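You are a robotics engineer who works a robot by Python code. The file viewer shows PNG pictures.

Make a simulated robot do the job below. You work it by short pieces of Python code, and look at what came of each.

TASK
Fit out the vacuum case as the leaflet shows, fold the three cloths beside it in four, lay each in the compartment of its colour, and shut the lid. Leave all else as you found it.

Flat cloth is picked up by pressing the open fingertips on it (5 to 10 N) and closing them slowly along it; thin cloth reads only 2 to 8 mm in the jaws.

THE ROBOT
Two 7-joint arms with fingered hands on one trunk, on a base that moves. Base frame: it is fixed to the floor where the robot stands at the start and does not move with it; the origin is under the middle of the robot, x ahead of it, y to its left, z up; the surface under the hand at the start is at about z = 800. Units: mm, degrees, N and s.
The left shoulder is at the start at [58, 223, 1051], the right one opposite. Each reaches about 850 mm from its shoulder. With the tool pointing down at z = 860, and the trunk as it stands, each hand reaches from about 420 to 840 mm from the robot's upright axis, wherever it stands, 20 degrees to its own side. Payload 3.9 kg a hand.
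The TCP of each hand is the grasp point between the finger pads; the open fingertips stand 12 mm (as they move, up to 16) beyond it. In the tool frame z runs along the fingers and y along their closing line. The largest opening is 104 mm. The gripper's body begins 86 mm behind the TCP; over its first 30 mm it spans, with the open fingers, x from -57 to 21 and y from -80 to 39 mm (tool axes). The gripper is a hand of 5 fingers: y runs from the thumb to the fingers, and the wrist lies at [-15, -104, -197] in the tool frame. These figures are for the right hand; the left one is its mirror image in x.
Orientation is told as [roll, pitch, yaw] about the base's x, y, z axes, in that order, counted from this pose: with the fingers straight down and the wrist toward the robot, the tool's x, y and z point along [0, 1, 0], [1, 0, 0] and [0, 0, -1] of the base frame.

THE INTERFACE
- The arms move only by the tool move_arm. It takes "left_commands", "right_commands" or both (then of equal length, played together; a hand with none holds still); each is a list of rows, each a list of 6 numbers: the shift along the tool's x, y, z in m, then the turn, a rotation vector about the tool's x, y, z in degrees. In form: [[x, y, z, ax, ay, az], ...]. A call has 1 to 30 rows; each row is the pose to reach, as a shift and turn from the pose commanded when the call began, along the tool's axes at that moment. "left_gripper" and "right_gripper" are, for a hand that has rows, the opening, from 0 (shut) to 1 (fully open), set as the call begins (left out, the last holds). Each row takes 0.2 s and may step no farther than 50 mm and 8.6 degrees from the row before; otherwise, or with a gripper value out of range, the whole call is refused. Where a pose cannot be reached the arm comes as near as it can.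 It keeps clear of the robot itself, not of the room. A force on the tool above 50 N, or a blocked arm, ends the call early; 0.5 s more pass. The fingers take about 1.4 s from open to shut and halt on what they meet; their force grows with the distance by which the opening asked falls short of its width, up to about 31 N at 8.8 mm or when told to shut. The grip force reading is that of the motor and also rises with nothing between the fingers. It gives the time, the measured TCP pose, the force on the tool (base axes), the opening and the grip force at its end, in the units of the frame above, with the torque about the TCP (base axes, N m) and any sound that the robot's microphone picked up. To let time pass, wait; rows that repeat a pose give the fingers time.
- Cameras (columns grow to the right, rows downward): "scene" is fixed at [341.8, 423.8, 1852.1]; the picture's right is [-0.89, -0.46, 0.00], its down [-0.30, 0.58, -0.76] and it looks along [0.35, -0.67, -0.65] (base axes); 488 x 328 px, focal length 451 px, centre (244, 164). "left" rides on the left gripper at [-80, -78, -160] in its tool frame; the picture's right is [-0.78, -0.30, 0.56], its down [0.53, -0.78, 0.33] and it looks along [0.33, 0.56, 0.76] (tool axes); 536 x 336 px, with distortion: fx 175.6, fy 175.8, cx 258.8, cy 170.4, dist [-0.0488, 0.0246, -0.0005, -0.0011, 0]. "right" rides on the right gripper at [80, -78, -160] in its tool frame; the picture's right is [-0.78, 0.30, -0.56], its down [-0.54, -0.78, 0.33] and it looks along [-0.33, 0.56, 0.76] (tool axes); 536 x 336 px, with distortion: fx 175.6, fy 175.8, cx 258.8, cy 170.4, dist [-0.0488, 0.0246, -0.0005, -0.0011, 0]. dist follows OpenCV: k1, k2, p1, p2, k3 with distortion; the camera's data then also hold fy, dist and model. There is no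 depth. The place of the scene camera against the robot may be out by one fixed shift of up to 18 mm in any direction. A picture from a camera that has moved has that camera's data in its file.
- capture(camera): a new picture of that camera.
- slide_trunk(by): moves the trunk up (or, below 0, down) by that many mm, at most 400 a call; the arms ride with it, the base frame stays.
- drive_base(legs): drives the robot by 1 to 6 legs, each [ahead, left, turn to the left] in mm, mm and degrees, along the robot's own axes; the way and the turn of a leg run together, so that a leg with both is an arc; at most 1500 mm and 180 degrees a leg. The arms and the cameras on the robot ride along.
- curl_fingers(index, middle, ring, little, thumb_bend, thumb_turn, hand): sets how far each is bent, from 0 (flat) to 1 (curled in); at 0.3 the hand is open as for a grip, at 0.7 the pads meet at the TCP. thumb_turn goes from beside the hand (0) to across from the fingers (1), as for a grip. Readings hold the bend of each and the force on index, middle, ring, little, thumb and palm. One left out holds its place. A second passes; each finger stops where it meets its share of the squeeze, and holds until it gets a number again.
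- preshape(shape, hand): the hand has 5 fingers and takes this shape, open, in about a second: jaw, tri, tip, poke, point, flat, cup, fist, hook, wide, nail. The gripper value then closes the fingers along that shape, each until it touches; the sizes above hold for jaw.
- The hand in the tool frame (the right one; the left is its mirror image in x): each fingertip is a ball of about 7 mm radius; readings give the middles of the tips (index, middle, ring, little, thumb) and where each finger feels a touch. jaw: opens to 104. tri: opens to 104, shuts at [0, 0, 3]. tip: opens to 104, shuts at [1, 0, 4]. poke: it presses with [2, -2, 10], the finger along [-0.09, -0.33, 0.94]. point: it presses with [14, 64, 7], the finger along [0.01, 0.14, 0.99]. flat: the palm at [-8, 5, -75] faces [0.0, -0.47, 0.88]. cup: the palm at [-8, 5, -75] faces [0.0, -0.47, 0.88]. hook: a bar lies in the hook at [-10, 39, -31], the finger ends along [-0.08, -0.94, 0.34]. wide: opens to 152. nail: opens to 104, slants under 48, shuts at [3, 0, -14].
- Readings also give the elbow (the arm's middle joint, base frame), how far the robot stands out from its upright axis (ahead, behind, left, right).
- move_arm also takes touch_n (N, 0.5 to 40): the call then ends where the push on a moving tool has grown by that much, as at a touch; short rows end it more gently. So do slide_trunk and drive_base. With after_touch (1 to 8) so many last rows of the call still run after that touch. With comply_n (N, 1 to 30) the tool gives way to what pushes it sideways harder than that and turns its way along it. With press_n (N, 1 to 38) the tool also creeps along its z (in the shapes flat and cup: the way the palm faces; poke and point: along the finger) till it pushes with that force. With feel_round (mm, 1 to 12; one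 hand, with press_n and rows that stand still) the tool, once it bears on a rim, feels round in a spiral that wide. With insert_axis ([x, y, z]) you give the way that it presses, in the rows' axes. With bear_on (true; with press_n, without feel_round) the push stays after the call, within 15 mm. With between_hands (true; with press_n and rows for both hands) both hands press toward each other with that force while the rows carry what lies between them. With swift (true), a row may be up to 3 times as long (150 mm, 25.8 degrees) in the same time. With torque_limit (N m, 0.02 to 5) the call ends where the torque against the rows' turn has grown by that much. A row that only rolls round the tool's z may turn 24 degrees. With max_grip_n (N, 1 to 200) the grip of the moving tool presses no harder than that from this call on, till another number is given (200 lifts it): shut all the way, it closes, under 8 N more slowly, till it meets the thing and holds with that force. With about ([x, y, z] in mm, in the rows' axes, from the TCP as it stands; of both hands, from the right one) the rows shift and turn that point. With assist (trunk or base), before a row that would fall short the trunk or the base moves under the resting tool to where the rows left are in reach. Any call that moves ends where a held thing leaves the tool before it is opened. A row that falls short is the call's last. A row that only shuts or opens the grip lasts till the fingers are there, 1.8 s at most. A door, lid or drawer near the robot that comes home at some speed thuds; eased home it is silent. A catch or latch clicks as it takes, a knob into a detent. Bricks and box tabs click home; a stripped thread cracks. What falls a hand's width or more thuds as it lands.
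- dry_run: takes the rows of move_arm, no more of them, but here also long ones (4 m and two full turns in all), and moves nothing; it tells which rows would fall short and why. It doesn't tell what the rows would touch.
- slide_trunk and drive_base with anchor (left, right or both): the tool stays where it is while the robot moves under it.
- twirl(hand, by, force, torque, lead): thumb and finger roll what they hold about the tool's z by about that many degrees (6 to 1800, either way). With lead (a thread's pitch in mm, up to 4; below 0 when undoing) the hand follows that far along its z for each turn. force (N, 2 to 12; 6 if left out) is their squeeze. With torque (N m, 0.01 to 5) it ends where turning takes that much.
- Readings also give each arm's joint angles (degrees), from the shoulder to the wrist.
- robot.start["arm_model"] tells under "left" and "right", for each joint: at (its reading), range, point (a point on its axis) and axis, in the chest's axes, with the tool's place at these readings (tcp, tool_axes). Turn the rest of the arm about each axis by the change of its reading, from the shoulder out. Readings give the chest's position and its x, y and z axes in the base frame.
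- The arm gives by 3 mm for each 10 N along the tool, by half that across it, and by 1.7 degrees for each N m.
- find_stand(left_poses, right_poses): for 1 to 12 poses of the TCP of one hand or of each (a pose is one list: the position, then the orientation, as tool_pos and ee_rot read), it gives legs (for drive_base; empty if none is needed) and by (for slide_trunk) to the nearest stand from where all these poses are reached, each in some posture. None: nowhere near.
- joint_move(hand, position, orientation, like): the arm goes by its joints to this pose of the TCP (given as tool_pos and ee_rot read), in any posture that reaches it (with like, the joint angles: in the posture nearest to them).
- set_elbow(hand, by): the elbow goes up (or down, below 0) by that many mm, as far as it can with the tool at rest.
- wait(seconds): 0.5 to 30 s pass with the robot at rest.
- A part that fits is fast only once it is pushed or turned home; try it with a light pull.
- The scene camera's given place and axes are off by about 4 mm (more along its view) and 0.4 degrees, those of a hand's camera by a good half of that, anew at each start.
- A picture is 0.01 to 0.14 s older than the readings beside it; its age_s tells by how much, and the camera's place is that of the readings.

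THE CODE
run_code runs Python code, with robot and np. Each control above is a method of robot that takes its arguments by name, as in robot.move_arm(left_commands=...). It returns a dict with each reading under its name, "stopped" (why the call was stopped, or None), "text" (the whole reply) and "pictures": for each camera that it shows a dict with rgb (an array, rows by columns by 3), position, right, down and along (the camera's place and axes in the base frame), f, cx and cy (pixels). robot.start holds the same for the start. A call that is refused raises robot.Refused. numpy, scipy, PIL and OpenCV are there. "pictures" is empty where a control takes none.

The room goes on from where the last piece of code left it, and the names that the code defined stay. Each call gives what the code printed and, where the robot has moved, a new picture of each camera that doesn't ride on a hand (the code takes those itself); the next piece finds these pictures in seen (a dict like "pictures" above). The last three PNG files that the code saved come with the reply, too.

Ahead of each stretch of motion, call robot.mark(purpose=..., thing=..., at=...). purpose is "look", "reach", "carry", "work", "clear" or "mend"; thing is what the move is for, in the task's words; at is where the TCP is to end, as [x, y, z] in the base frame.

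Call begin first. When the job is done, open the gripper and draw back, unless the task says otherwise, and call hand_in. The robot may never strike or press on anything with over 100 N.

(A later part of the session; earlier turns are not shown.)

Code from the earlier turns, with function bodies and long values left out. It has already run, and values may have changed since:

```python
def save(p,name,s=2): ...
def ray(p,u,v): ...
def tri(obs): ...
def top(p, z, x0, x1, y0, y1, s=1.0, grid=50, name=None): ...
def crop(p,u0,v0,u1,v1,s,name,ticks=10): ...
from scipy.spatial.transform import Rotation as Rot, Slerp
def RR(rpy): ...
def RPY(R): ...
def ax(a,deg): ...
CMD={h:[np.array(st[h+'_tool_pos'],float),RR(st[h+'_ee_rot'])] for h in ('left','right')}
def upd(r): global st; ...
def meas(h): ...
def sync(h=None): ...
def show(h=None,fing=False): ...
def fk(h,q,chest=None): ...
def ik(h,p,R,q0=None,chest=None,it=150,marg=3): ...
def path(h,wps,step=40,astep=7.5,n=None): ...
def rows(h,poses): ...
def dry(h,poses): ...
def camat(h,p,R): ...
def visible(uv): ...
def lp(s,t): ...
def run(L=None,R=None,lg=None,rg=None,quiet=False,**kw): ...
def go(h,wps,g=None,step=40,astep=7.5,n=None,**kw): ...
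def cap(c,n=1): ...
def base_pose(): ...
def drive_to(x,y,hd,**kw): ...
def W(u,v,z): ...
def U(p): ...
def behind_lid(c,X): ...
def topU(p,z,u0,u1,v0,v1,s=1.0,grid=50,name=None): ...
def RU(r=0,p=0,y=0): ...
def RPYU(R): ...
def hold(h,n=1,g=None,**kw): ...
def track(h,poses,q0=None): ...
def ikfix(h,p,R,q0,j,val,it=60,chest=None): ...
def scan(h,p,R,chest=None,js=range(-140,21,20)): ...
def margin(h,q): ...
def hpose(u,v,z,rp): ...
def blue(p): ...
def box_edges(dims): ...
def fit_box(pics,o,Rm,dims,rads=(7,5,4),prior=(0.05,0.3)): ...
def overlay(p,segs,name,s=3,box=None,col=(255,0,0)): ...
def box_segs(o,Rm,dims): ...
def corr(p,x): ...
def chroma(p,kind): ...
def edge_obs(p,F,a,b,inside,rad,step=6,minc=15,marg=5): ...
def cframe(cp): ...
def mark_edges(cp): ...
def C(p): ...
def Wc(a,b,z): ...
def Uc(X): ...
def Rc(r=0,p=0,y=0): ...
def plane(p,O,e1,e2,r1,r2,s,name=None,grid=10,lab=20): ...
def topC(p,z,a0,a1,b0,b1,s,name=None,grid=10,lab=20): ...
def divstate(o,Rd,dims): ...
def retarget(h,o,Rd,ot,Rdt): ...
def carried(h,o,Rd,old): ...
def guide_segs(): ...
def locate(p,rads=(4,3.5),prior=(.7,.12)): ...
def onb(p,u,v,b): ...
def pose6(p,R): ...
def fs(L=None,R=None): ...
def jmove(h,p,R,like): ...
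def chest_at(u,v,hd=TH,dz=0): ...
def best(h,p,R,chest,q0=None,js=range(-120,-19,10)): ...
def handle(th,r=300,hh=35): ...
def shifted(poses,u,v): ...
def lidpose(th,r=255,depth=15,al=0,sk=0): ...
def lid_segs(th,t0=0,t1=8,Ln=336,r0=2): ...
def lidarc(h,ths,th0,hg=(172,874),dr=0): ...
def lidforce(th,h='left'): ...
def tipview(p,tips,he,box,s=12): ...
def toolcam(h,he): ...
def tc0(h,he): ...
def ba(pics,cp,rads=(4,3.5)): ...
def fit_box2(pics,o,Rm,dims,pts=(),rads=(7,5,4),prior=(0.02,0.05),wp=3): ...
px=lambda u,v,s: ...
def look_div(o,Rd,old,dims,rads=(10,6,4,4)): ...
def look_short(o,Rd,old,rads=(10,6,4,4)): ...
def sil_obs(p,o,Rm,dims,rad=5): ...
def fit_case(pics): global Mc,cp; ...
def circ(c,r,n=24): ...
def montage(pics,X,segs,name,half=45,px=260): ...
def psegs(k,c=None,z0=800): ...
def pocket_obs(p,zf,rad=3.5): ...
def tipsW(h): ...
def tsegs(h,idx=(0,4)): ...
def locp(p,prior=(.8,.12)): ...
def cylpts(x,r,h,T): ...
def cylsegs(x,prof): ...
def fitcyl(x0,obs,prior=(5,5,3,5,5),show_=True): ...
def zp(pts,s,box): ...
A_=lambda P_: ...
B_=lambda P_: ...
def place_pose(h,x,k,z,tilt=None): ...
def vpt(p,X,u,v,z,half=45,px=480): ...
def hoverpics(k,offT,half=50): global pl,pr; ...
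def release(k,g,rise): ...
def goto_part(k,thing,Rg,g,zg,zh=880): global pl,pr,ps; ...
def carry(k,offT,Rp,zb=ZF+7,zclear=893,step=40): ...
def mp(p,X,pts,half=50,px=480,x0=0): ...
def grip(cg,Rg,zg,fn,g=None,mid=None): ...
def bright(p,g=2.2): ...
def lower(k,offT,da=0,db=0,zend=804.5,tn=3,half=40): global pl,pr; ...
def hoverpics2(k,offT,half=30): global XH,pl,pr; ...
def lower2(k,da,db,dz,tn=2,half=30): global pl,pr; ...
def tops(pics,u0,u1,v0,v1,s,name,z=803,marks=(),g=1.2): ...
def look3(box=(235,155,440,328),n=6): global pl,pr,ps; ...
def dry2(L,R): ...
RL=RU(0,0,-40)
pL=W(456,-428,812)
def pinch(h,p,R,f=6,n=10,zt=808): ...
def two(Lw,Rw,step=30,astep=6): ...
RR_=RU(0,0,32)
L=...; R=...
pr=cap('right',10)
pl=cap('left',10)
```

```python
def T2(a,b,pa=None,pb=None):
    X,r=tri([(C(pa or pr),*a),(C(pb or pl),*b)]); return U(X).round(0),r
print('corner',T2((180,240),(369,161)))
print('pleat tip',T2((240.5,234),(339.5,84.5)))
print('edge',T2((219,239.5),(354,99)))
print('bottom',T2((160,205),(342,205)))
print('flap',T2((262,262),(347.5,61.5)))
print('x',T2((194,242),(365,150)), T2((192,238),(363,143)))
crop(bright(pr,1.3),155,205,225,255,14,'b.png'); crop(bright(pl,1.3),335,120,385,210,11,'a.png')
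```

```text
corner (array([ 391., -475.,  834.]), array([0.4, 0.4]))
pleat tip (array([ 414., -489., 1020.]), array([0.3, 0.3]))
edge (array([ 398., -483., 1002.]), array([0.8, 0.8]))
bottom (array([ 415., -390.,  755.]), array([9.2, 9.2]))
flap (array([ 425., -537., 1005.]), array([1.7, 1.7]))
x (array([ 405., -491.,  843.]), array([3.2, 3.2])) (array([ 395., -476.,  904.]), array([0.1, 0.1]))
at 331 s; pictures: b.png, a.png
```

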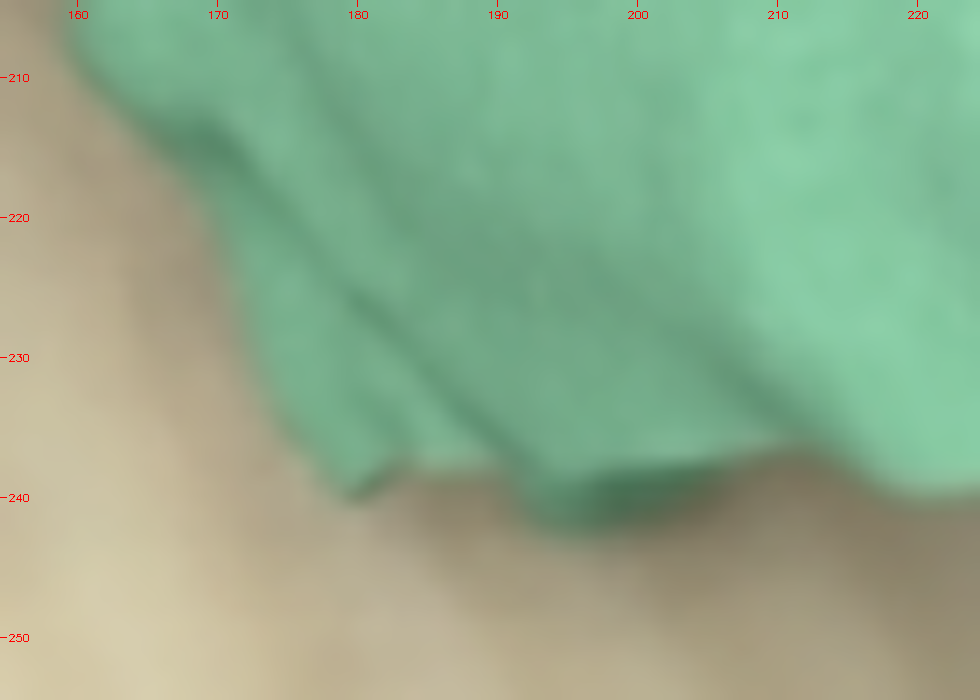

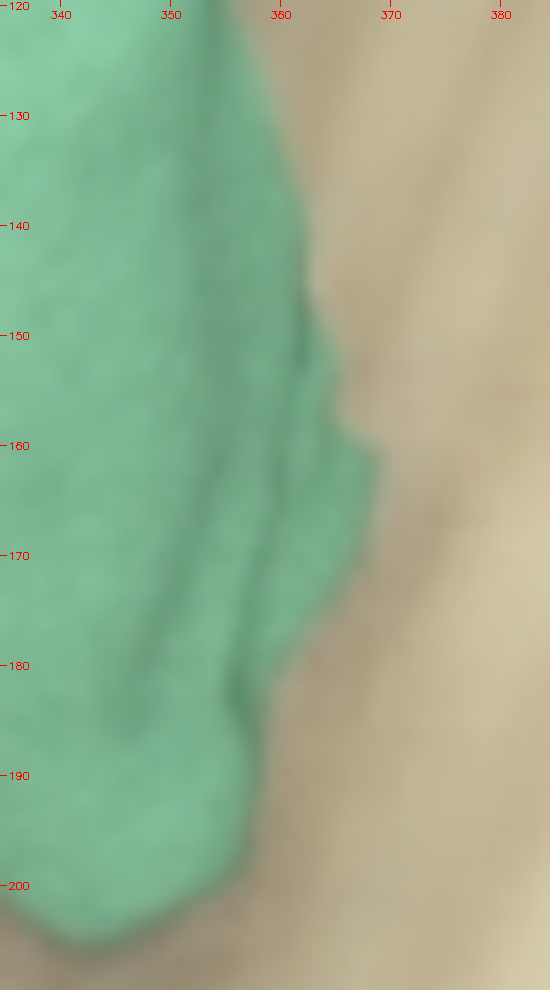

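```python
def Rside(az,tilt,roll=0):
    """left hand, fingers pointing along azimuth az (table frame), tilt below level, fingers on the left, index up"""
    a,t=np.radians(az),np.radians(tilt)
    z=W(np.cos(a)*np.cos(t),np.sin(a)*np.cos(t),-np.sin(t)); y=W(-np.sin(a),np.cos(a),0); x=np.cross(y,z)
    return np.c_[x,y,z]@ax([0,0,1],roll)
for az in(-20,-40,-60):
  for tl in(10,30):
    L=path('left',[(W(480,-390,905),Rside(az,tl))],step=45)
    print(az,tl,dry('left',L)[:230].replace('\n',' | '))
print(dry('right',path('right',[(W(520,-420,1095),RU(0,0,-35))]))[:200])
print(robot.start['arm_model']['left']['range'])
```

```text
-20 10 every row is in reach | left fingertips at the last pose, as now bent (base frame): [[417.0, -459.0, 905.0], [373.0, -435.0, 902.0], [363.0, -433.0, 887.0], [355.0, -431.0, 876.0], [418.0, -453.0, 894.0]]
-20 30 every row is in reach | left fingertips at the last pose, as now bent (base frame): [[417.0, -460.0, 904.0], [375.0, -436.0, 918.0], [361.0, -432.0, 908.0], [351.0, -428.0, 900.0], [415.0, -452.0, 895.0]]
-40 10 every row is in reach | left fingertips at the last pose, as now bent (base frame): [[415.0, -458.0, 905.0], [382.0, -420.0, 901.0], [373.0, -415.0, 887.0], [367.0, -411.0, 876.0], [418.0, -453.0, 894.0]]
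-40 30 every row is in reach | left fingertips at the last pose, as now bent (base frame): [[416.0, -459.0, 904.0], [384.0, -422.0, 918.0], [372.0, -414.0, 908.0], [363.0, -407.0, 900.0], [416.0, -451.0, 895.0]]
-60 10 every row is in reach | left fingertips at the last pose, as now bent (base frame): [[414.0, -457.0, 905.0], [396.0, -410.0, 901.0], [389.0, -402.0, 887.0], [385.0, -396.0, 876.0], [419.0, -453.0, 894.0]]
-60 30 every row is in reach | left fingertips at the last pose, as now bent (base frame): [[414.0, -458.0, 904.0], [397.0, -413.0, 918.0], [389.0, -401.0, 908.0], [383.0, -391.0, 900.0], [418.0, -451.0, 895.0]]
every row is in reach
right fingertips at the last pose, as now bent (base frame): [[461.0, -492.0, 1088.0], [449.0, -495.0, 1151.0], [435.0, -505.0, 1159.0], [427.0, -514.0, 1163.0], [449.0, -486.0, 
[[-66.0, 170.0], [-23.0, 147.0], [-147.0, 147.0], [2.0, 144.0], [-164.0, 164.0], [-115.0, 115.0], [-172.0, 172.0]]
at 333 s; pictures: scene
```

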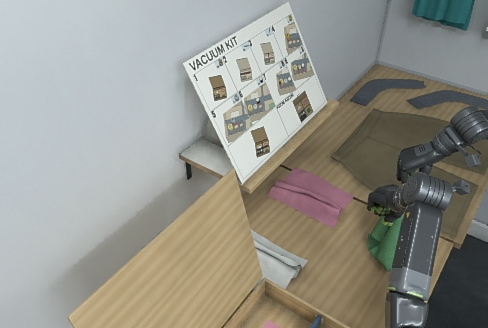

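```python
robot.mark(purpose='mend',thing='green cloth',at=W(470,-385,895).round(1).tolist())
RLs=Rside(-35,20)
L,R=two([(W(415,-315,985),Rot.from_rotvec(0.5*Rot.from_matrix(RLs@CMD['left'][1].T).as_rotvec()).as_matrix()@CMD['left'][1],30),(W(410,-330,915),RLs,30)],[(W(470,-462,1075),RU(0,0,5)),(W(520,-425,1095),RU(0,0,-35))],astep=7)
t=dry2(L,R); print(len(L),t[:300])
assert t.startswith('every')
upd(robot.preshape(shape='jaw',hand='left'))
run(L=L,R=R,lg=0.45,max_grip_n=15)
pr=cap('right',8); pl=cap('left',8); ps=cap('scene',6); save(pr,'r.png',2); save(pl,'l.png',2); show('right',True)
```

```text
18 every row is in reach
left fingertips at the last pose, as now bent (base frame): [[355.0, -390.0, 915.0], [319.0, -355.0, 920.0], [308.0, -349.0, 907.0], [300.0, -344.0, 898.0], [356.0, -383.0, 904.0]]
right fingertips at the last pose, as now bent (base frame): [[460.0, -497.0, 1088.0], [448.0, -5
left [357.8, -385.0, 913.3] [-69.9, 0.0, 46.7] F [-0.5, -0.1, -0.6] T [0.02, 0.02, -0.02] open 47.2 grip 0.1 q [48.7, 21.0, -65.3, 133.5, -25.3, -102.7, 139.2]
right [454.8, -494.4, 1092.4] [-0.5, -0.2, -43.5] F [0.6, 0.9, -0.4] T [0.03, 0.01, 0.03] open 0.1 grip 14.8 q [127.3, 9.5, -91.4, 67.1, 76.6, -104.2, 85.7]
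  t 339.3 stopped None base [-130.6, -345.8, -8.5] chest [-112.2, -347.3, 1065.0]
  >> left joints allow a turn about the tool's z of: [220.0, -40.0] | right joints allow a turn about the tool's z of: [40.0, -130.0] | stops so far: 1
right [454.8, -494.4, 1092.4] [-0.5, -0.2, -43.5] F [0.6, 0.9, -0.4] T [0.03, 0.01, 0.03] open 0.1 grip 14.8 q [127.3, 9.5, -91.4, 67.1, 76.6, -104.2, 85.7]
   tips [[1.0, 4.4, 5.4], [-8.1, -1.6, -58.8], [-25.3, -5.0, -65.9], [-37.3, -5.6, -69.6], [-1.3, -8.0, 3.6]] ff [0.1, 0.1, 0.0, 0.0, 0.1, 0.0] bend [0.68, 1.0, 1.0, 1.0, 0.7, 1.0]
  t 339.3 stopped None base [-130.6, -345.8, -8.5] chest [-112.2, -347.3, 1065.0]
at 340 s; pictures: scene, r.png, l.png
```

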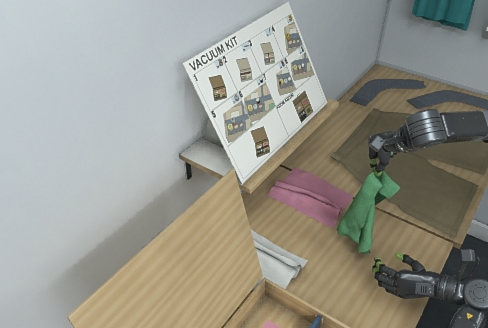

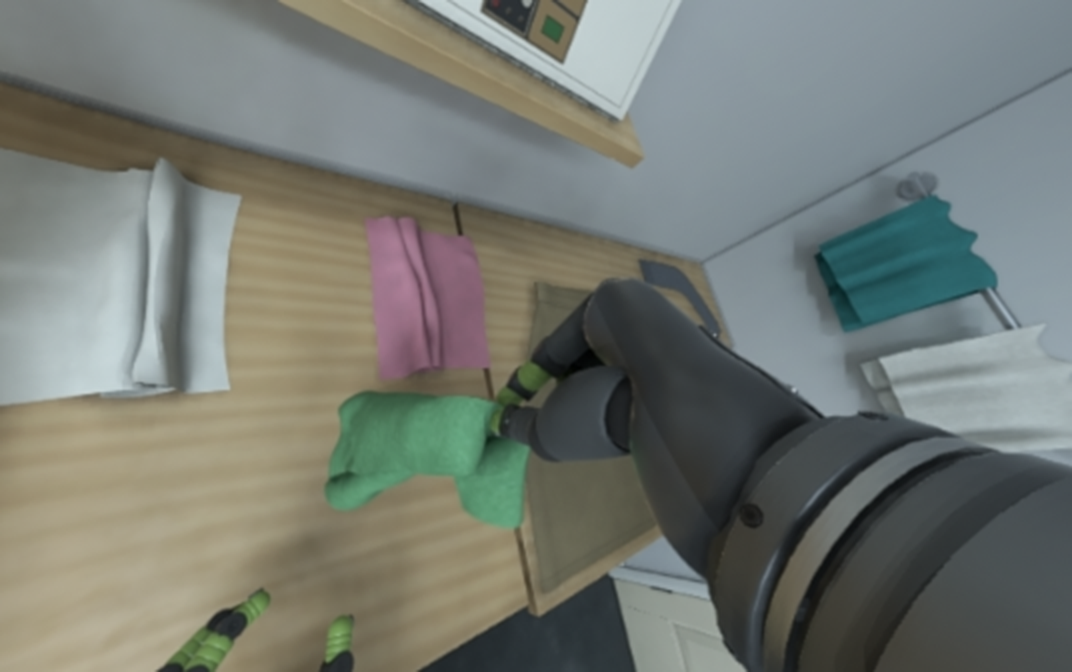

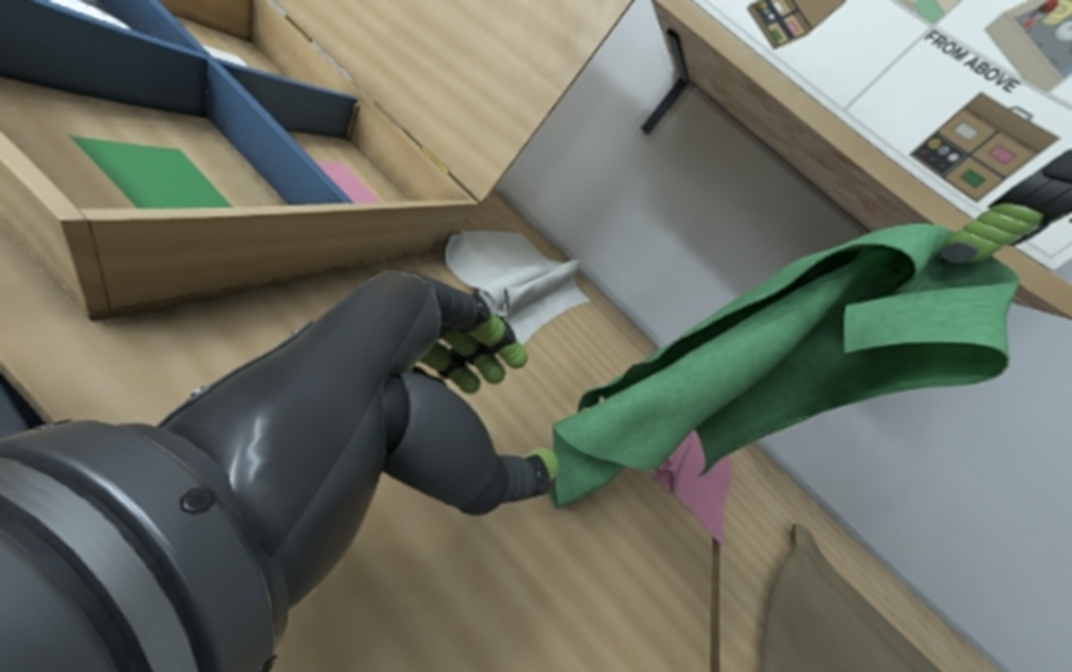

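```python
pr=cap('right',10); pl=cap('left',10); ps=cap('scene',10)
crop(bright(pl,1.5),265,100,520,265,4,'a.png'); crop(bright(pr,1.3),150,185,280,275,7,'b.png'); crop(bright(ps,1.3),325,150,415,265,9,'c.png')
```

```text
at 340 s; pictures: a.png, b.png, c.png
```

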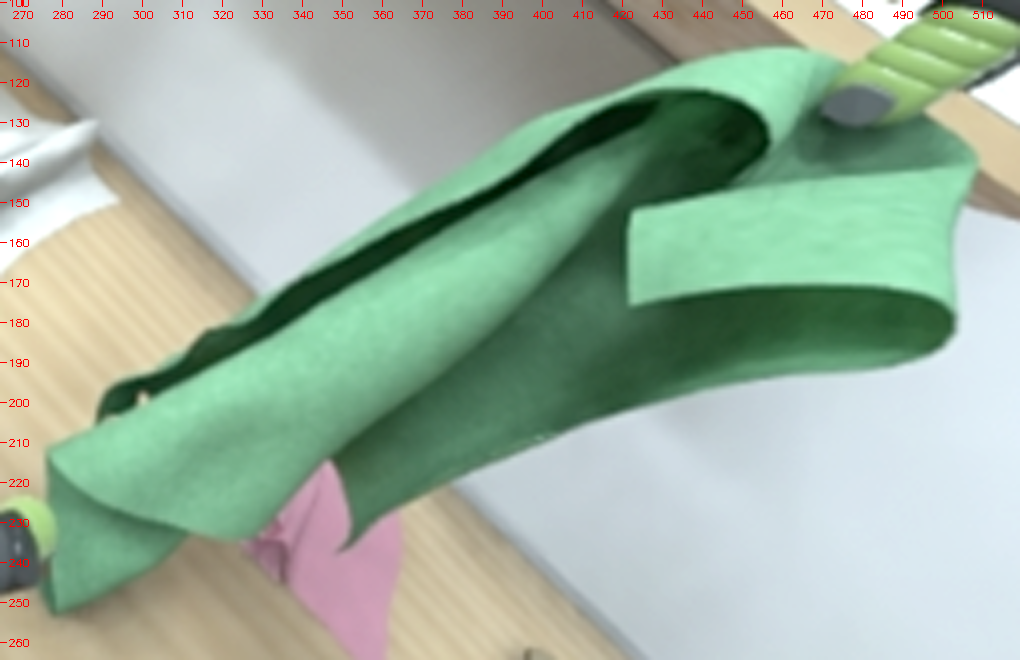

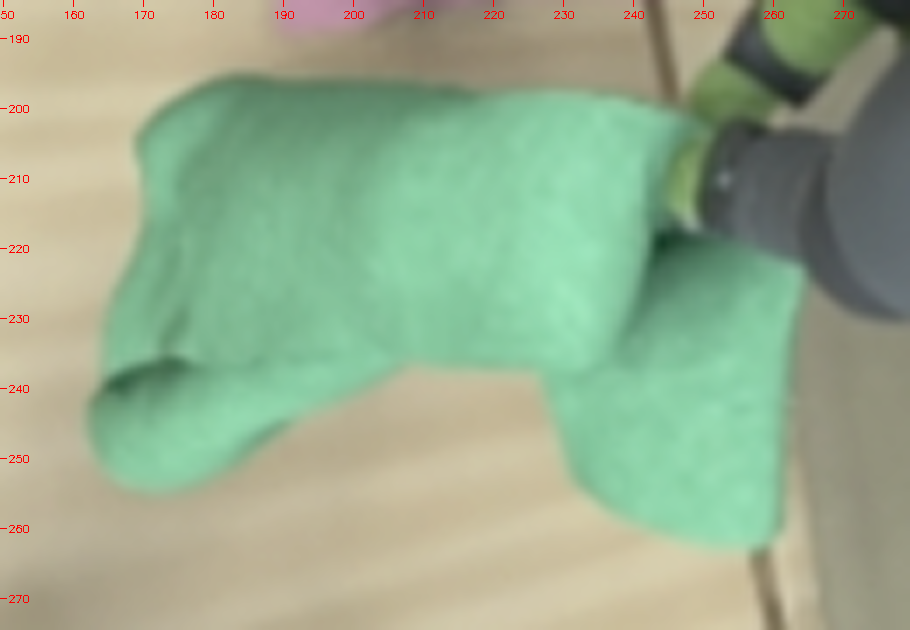

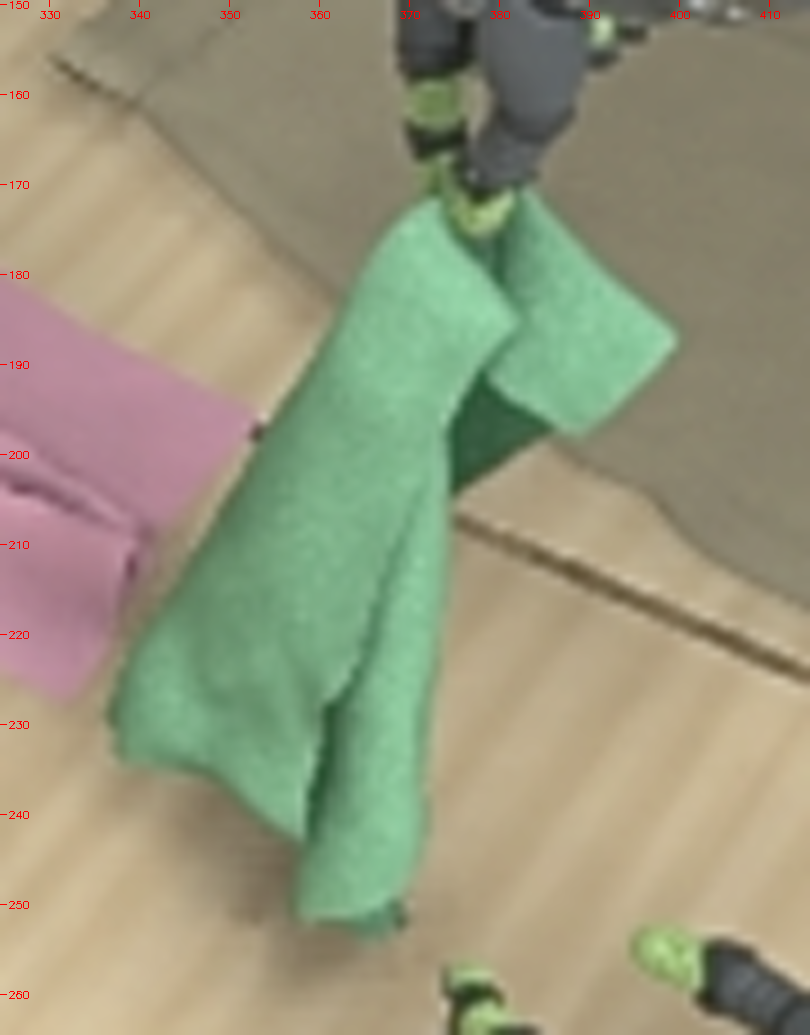

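```python
def T3(**o):
    P_={'r':pr,'l':pl,'s':ps}; X,r=tri([(C(P_[k]),*v) for k,v in o.items()]); return U(X).round(0),r
print('NR a',T3(l=(422,175),s=(378,191)), T3(l=(423,152),s=(378,191)))
print('flap tip',T3(l=(508,140),s=(399.7,187),r=(259,262)),T3(l=(503,178),s=(399.7,187),r=(259,262)))
print('flap2',T3(l=(422,175),s=(389,198)),T3(l=(423,152),s=(389,198)),T3(s=(389,198),r=(232,253)))
print('FL',T3(l=(278,252),s=(367,253.5)),T3(l=(276.5,212),s=(358,251)),T3(l=(276.5,212),r=(163,240)))
print('NL',T3(l=(289,203),s=(358.5,242)), T3(l=(289,203),r=(165,238)))
print(U(meas('left')[0]),U(meas('right')[0]))
# epipolar lines of left-picture points in the scene and right pictures
def epi(src,uv,dst,d0=80,d1=420):
    c=C(src); d=ray(c,*uv); return [(c['position']+d*d0,c['position']+d*d1)]
sg=sum([epi(pl,q,None) for q in[(422,175),(423,152),(350,237),(278,252),(289,203),(276.5,212)]],[])
overlay(C(bright(ps,1.3)),sg,'a.png',8,(320,150,420,270)); overlay(C(bright(pr,1.3)),sg,'b.png',6,(140,170,290,290));
```

```text
NR a (array([ 501., -430., 1024.]), array([1., 1.])) (array([ 497., -409., 1041.]), array([0.4, 0.4]))
flap tip (array([ 455., -420., 1075.]), array([4.4, 5.1, 5.8])) (array([ 453., -437., 1058.]), array([0.3, 0.4, 0.4]))
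flap2 (array([ 467., -415., 1028.]), array([0.9, 0.9])) (array([ 464., -398., 1042.]), array([2., 2.])) (array([ 467., -419., 1025.]), array([0.3, 0.3]))
FL (array([ 481., -414.,  797.]), array([1.6, 1.6])) (array([ 495., -362.,  847.]), array([0.2, 0.2])) (array([ 500., -364.,  843.]), array([0.6, 0.6]))
NL (array([ 500., -366.,  876.]), array([2.1, 2.1])) (array([ 503., -364.,  872.]), array([0.4, 0.4]))
[ 409.0540749  -330.03121642  913.3       ] [ 520.66597464 -424.47772951 1092.4       ]
at 340 s; pictures: a.png, b.png
```

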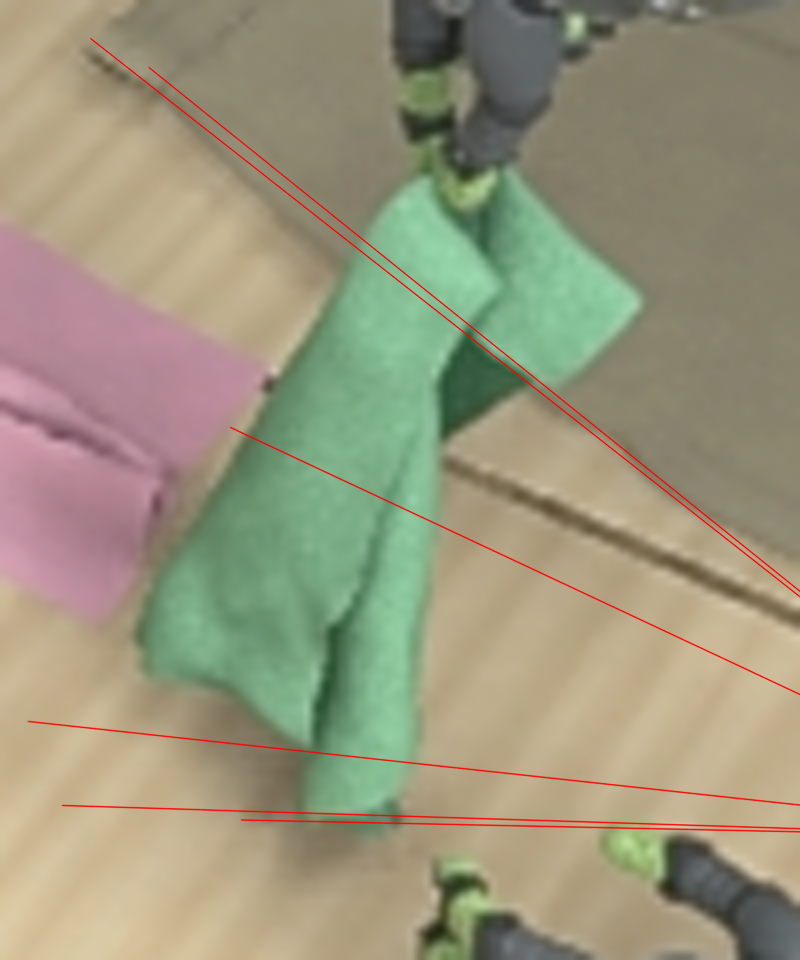

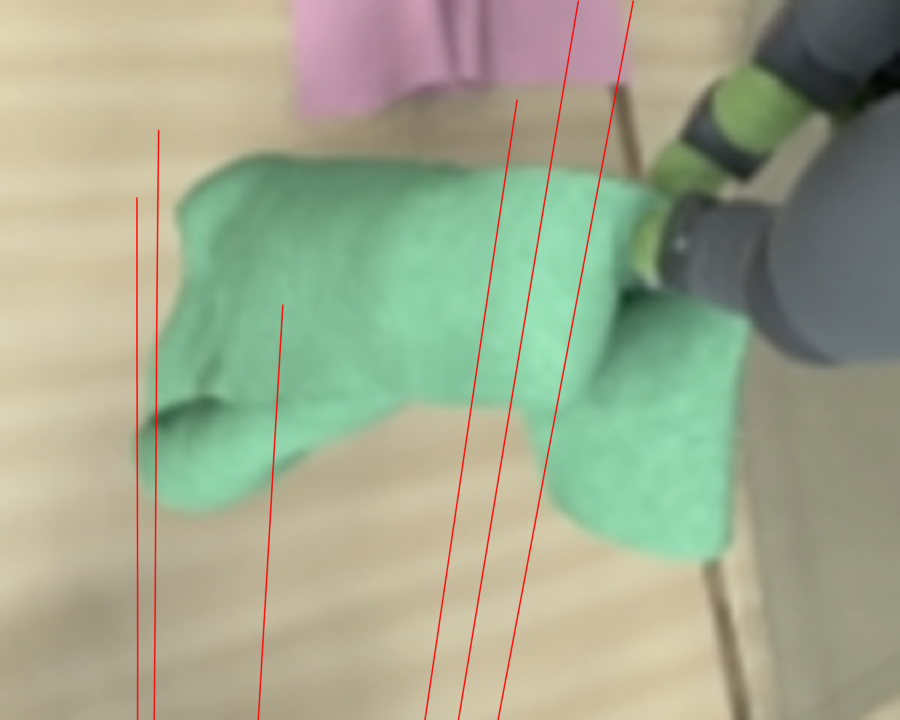

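```python
L,R=two([(W(405,-330,935),RLs,20)],[(W(505,-430,1165),RU(0,0,-12))],astep=5)
t=dry2(L,R); print(len(L),t[:100]); assert t.startswith('every')
run(L=L,R=R)
def look4(bl=(265,60,536,280),br=(140,170,290,290),bs=(325,110,435,265)):
    global pr,pl,ps
    pr=cap('right',8); pl=cap('left',8); ps=cap('scene',8)
    crop(bright(pl,1.5),*bl,4,'a.png'); crop(bright(pr,1.3),*br,6,'b.png'); crop(bright(ps,1.3),*bs,7,'c.png')
look4()
```

```text
5 every row is in reach
left fingertips at the last pose, as now bent (base frame): [[377.0, -365.0, 9
left [352.4, -383.9, 932.8] [-69.9, 0.0, 46.7] F [-0.5, 0.3, 0.5] T [-0.01, 0.01, 0.01] open 47.2 grip 0.1 q [47.7, 18.0, -61.4, 135.4, -25.7, -104.7, 133.5]
right [439.9, -497.7, 1163.0] [-0.1, 0.2, -20.3] F [0.6, -0.5, 0.3] T [0.01, 0.04, 0.01] open 0.1 grip 14.5 q [131.3, 14.7, -83.9, 67.7, 80.0, -98.8, 61.6]
  t 341.7 stopped None base [-130.6, -345.8, -8.5] chest [-112.2, -347.5, 1064.6]
  >> left joints allow a turn about the tool's z of: [220.0, -40.0] | right joints allow a turn about the tool's z of: [60.0, -100.0] | stops so far: 1
at 343 s; pictures: scene, a.png, b.png, c.png
```

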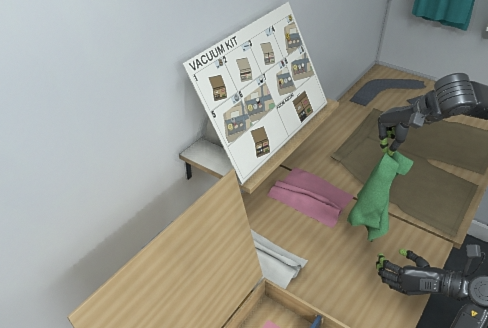

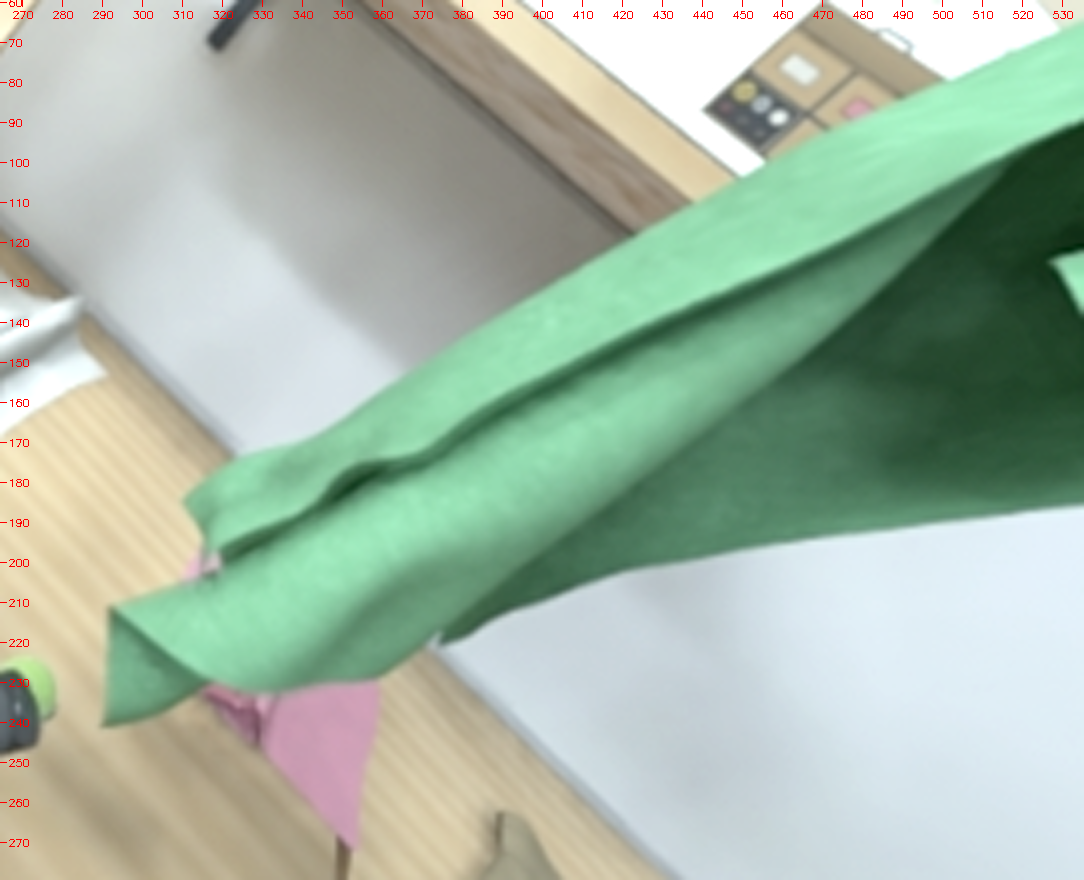

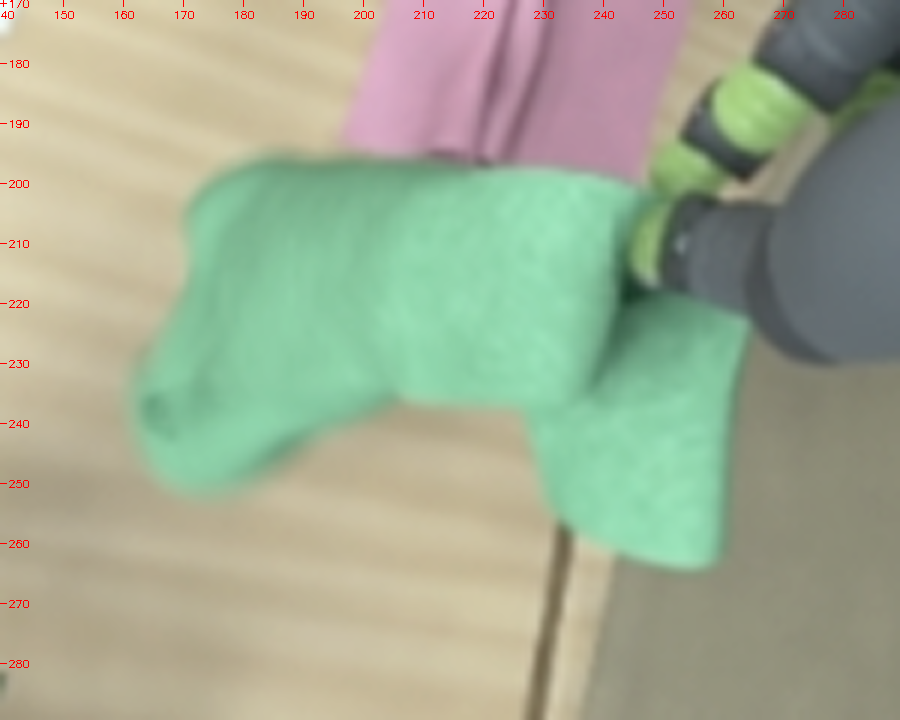

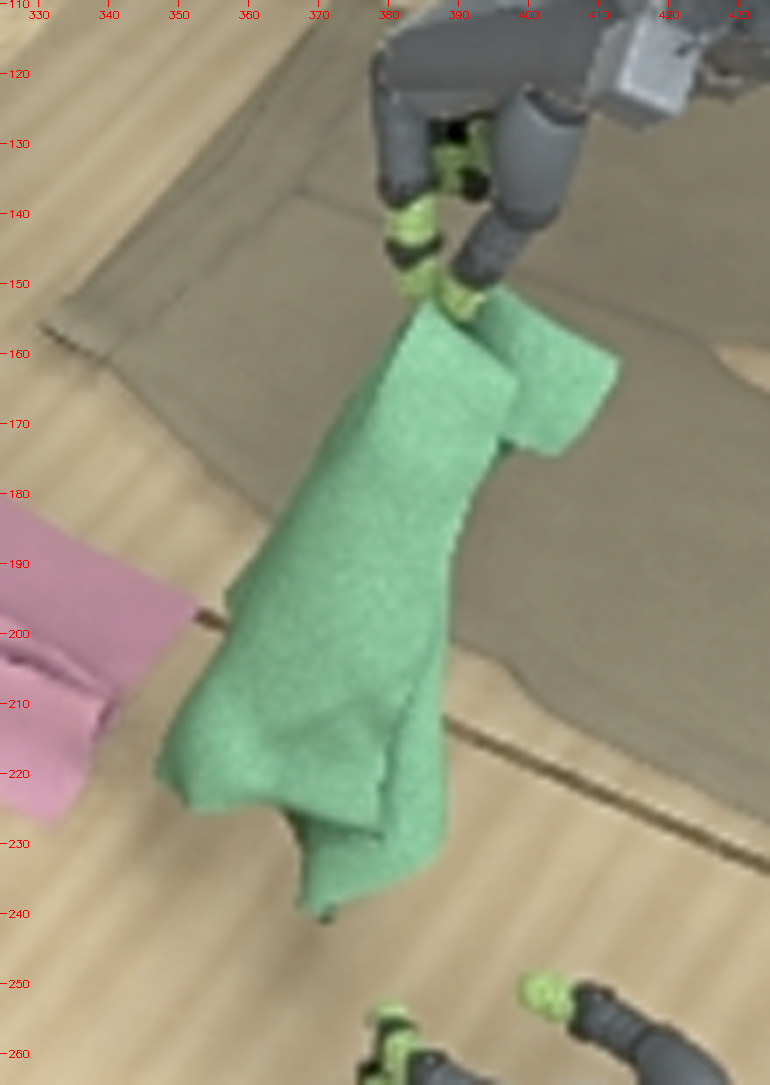

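```python
pr=cap('right',10); pl=cap('left',10); ps=cap('scene',10)
crop(bright(pl,1.5),280,140,400,250,8,'a.png'); crop(bright(pr,1.3),150,190,220,262,12,'b.png'); crop(bright(ps,1.3),340,190,400,248,15,'c.png')
print('NL',T3(l=(320,199.5),s=(378.7,228.5)),T3(l=(320,199.5),s=(378.7,228.5),r=(164,239)))
print('FL',T3(l=(290,241),s=(371,241)),'flute',T3(l=(292,211),s=(367.5,239)))
print('back',T3(l=(310.5,184),s=(351.5,225)),T3(s=(351.5,225),r=(170,205)))
print('edge',T3(l=(370,173),s=(382,211)))
```

```text
NL (array([ 462., -377.,  953.]), array([2.8, 2.8])) (array([ 463., -377.,  953.]), array([2.9, 2.9, 0.9]))
FL (array([ 479., -411.,  855.]), array([0., 0.])) flute (array([ 482., -374.,  898.]), array([0.6, 0.6]))
back (array([ 531., -368.,  927.]), array([0.6, 0.6])) (array([ 531., -369.,  925.]), array([0.8, 0.8]))
edge (array([ 467., -384., 1013.]), array([5.5, 5.5]))
at 343 s; pictures: a.png, b.png, c.png
```

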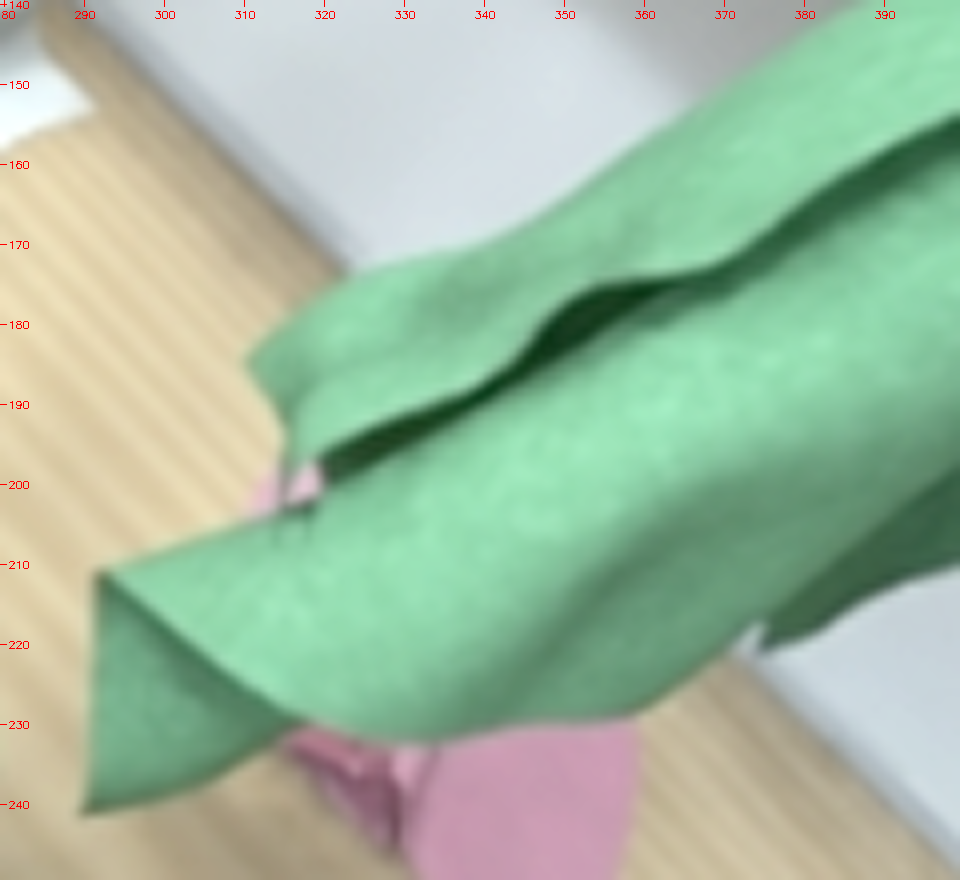

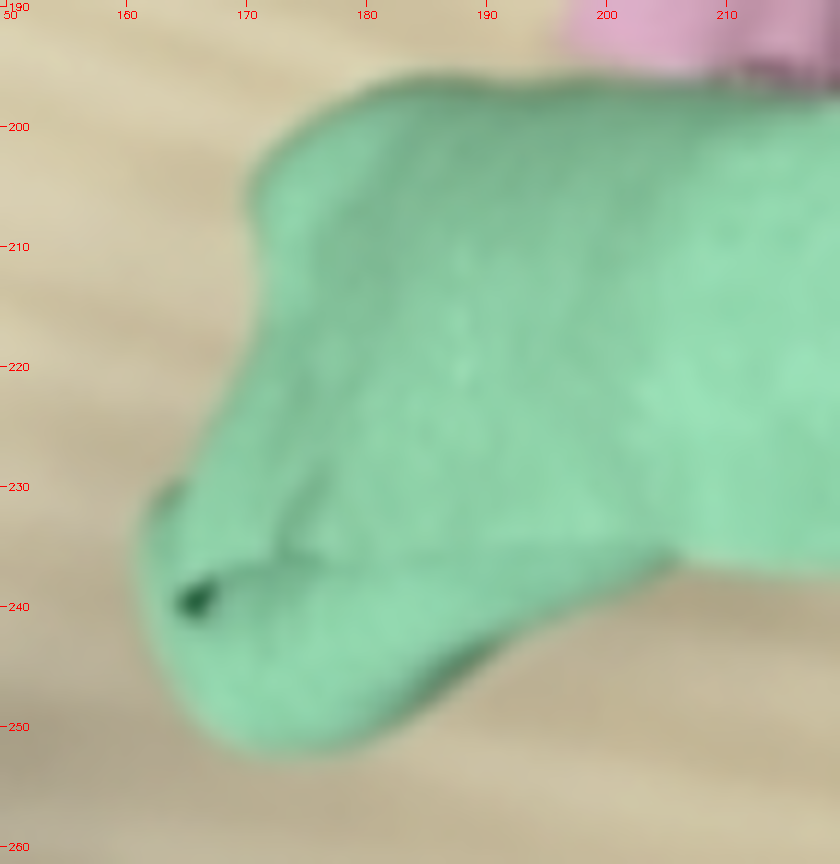

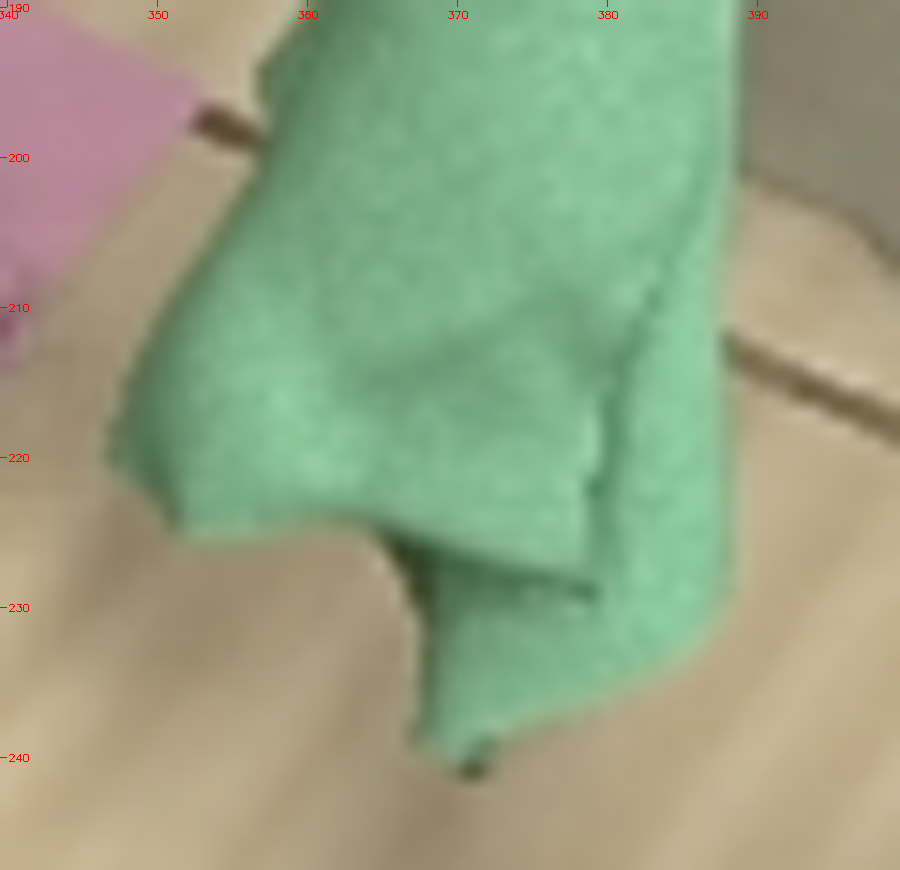

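```python
RLs=Rside(-28,8)
L,R=two([(W(445,-350,1050),RLs,25)],[(W(505,-430,1165),RU(0,0,-35))],astep=5)
t=dry2(L,R); print(len(L),t[:100]); assert t.startswith('every')
run(L=L,R=R,lg=0.3)
look4(bl=(150,60,480,336),br=(130,160,290,336),bs=(325,110,445,265))
```

```text
5 every row is in reach
left fingertips at the last pose, as now bent (base frame): [[411.0, -387.0, 1
left [389.5, -410.8, 1047.5] [-81.8, 0.2, 53.8] F [-0.5, 0.6, 0.6] T [0.0, 0.04, 0.0] open 31.3 grip 0.0 q [58.4, 4.3, -54.4, 126.3, -32.2, -107.4, 129.9]
right [438.3, -497.5, 1161.7] [-0.2, 0.1, -43.4] F [0.5, -0.6, 0.1] T [0.0, 0.0, 0.02] open 0.1 grip 14.7 q [135.7, 7.2, -93.2, 59.3, 82.8, -106.1, 79.2]
  t 344.7 stopped None base [-130.6, -345.8, -8.5] chest [-112.1, -347.8, 1064.7]
  >> left joints allow a turn about the tool's z of: [330.0, -30.0] | right joints allow a turn about the tool's z of: [30.0, -120.0] | stops so far: 1
at 346 s; pictures: scene, a.png, b.png, c.png
```

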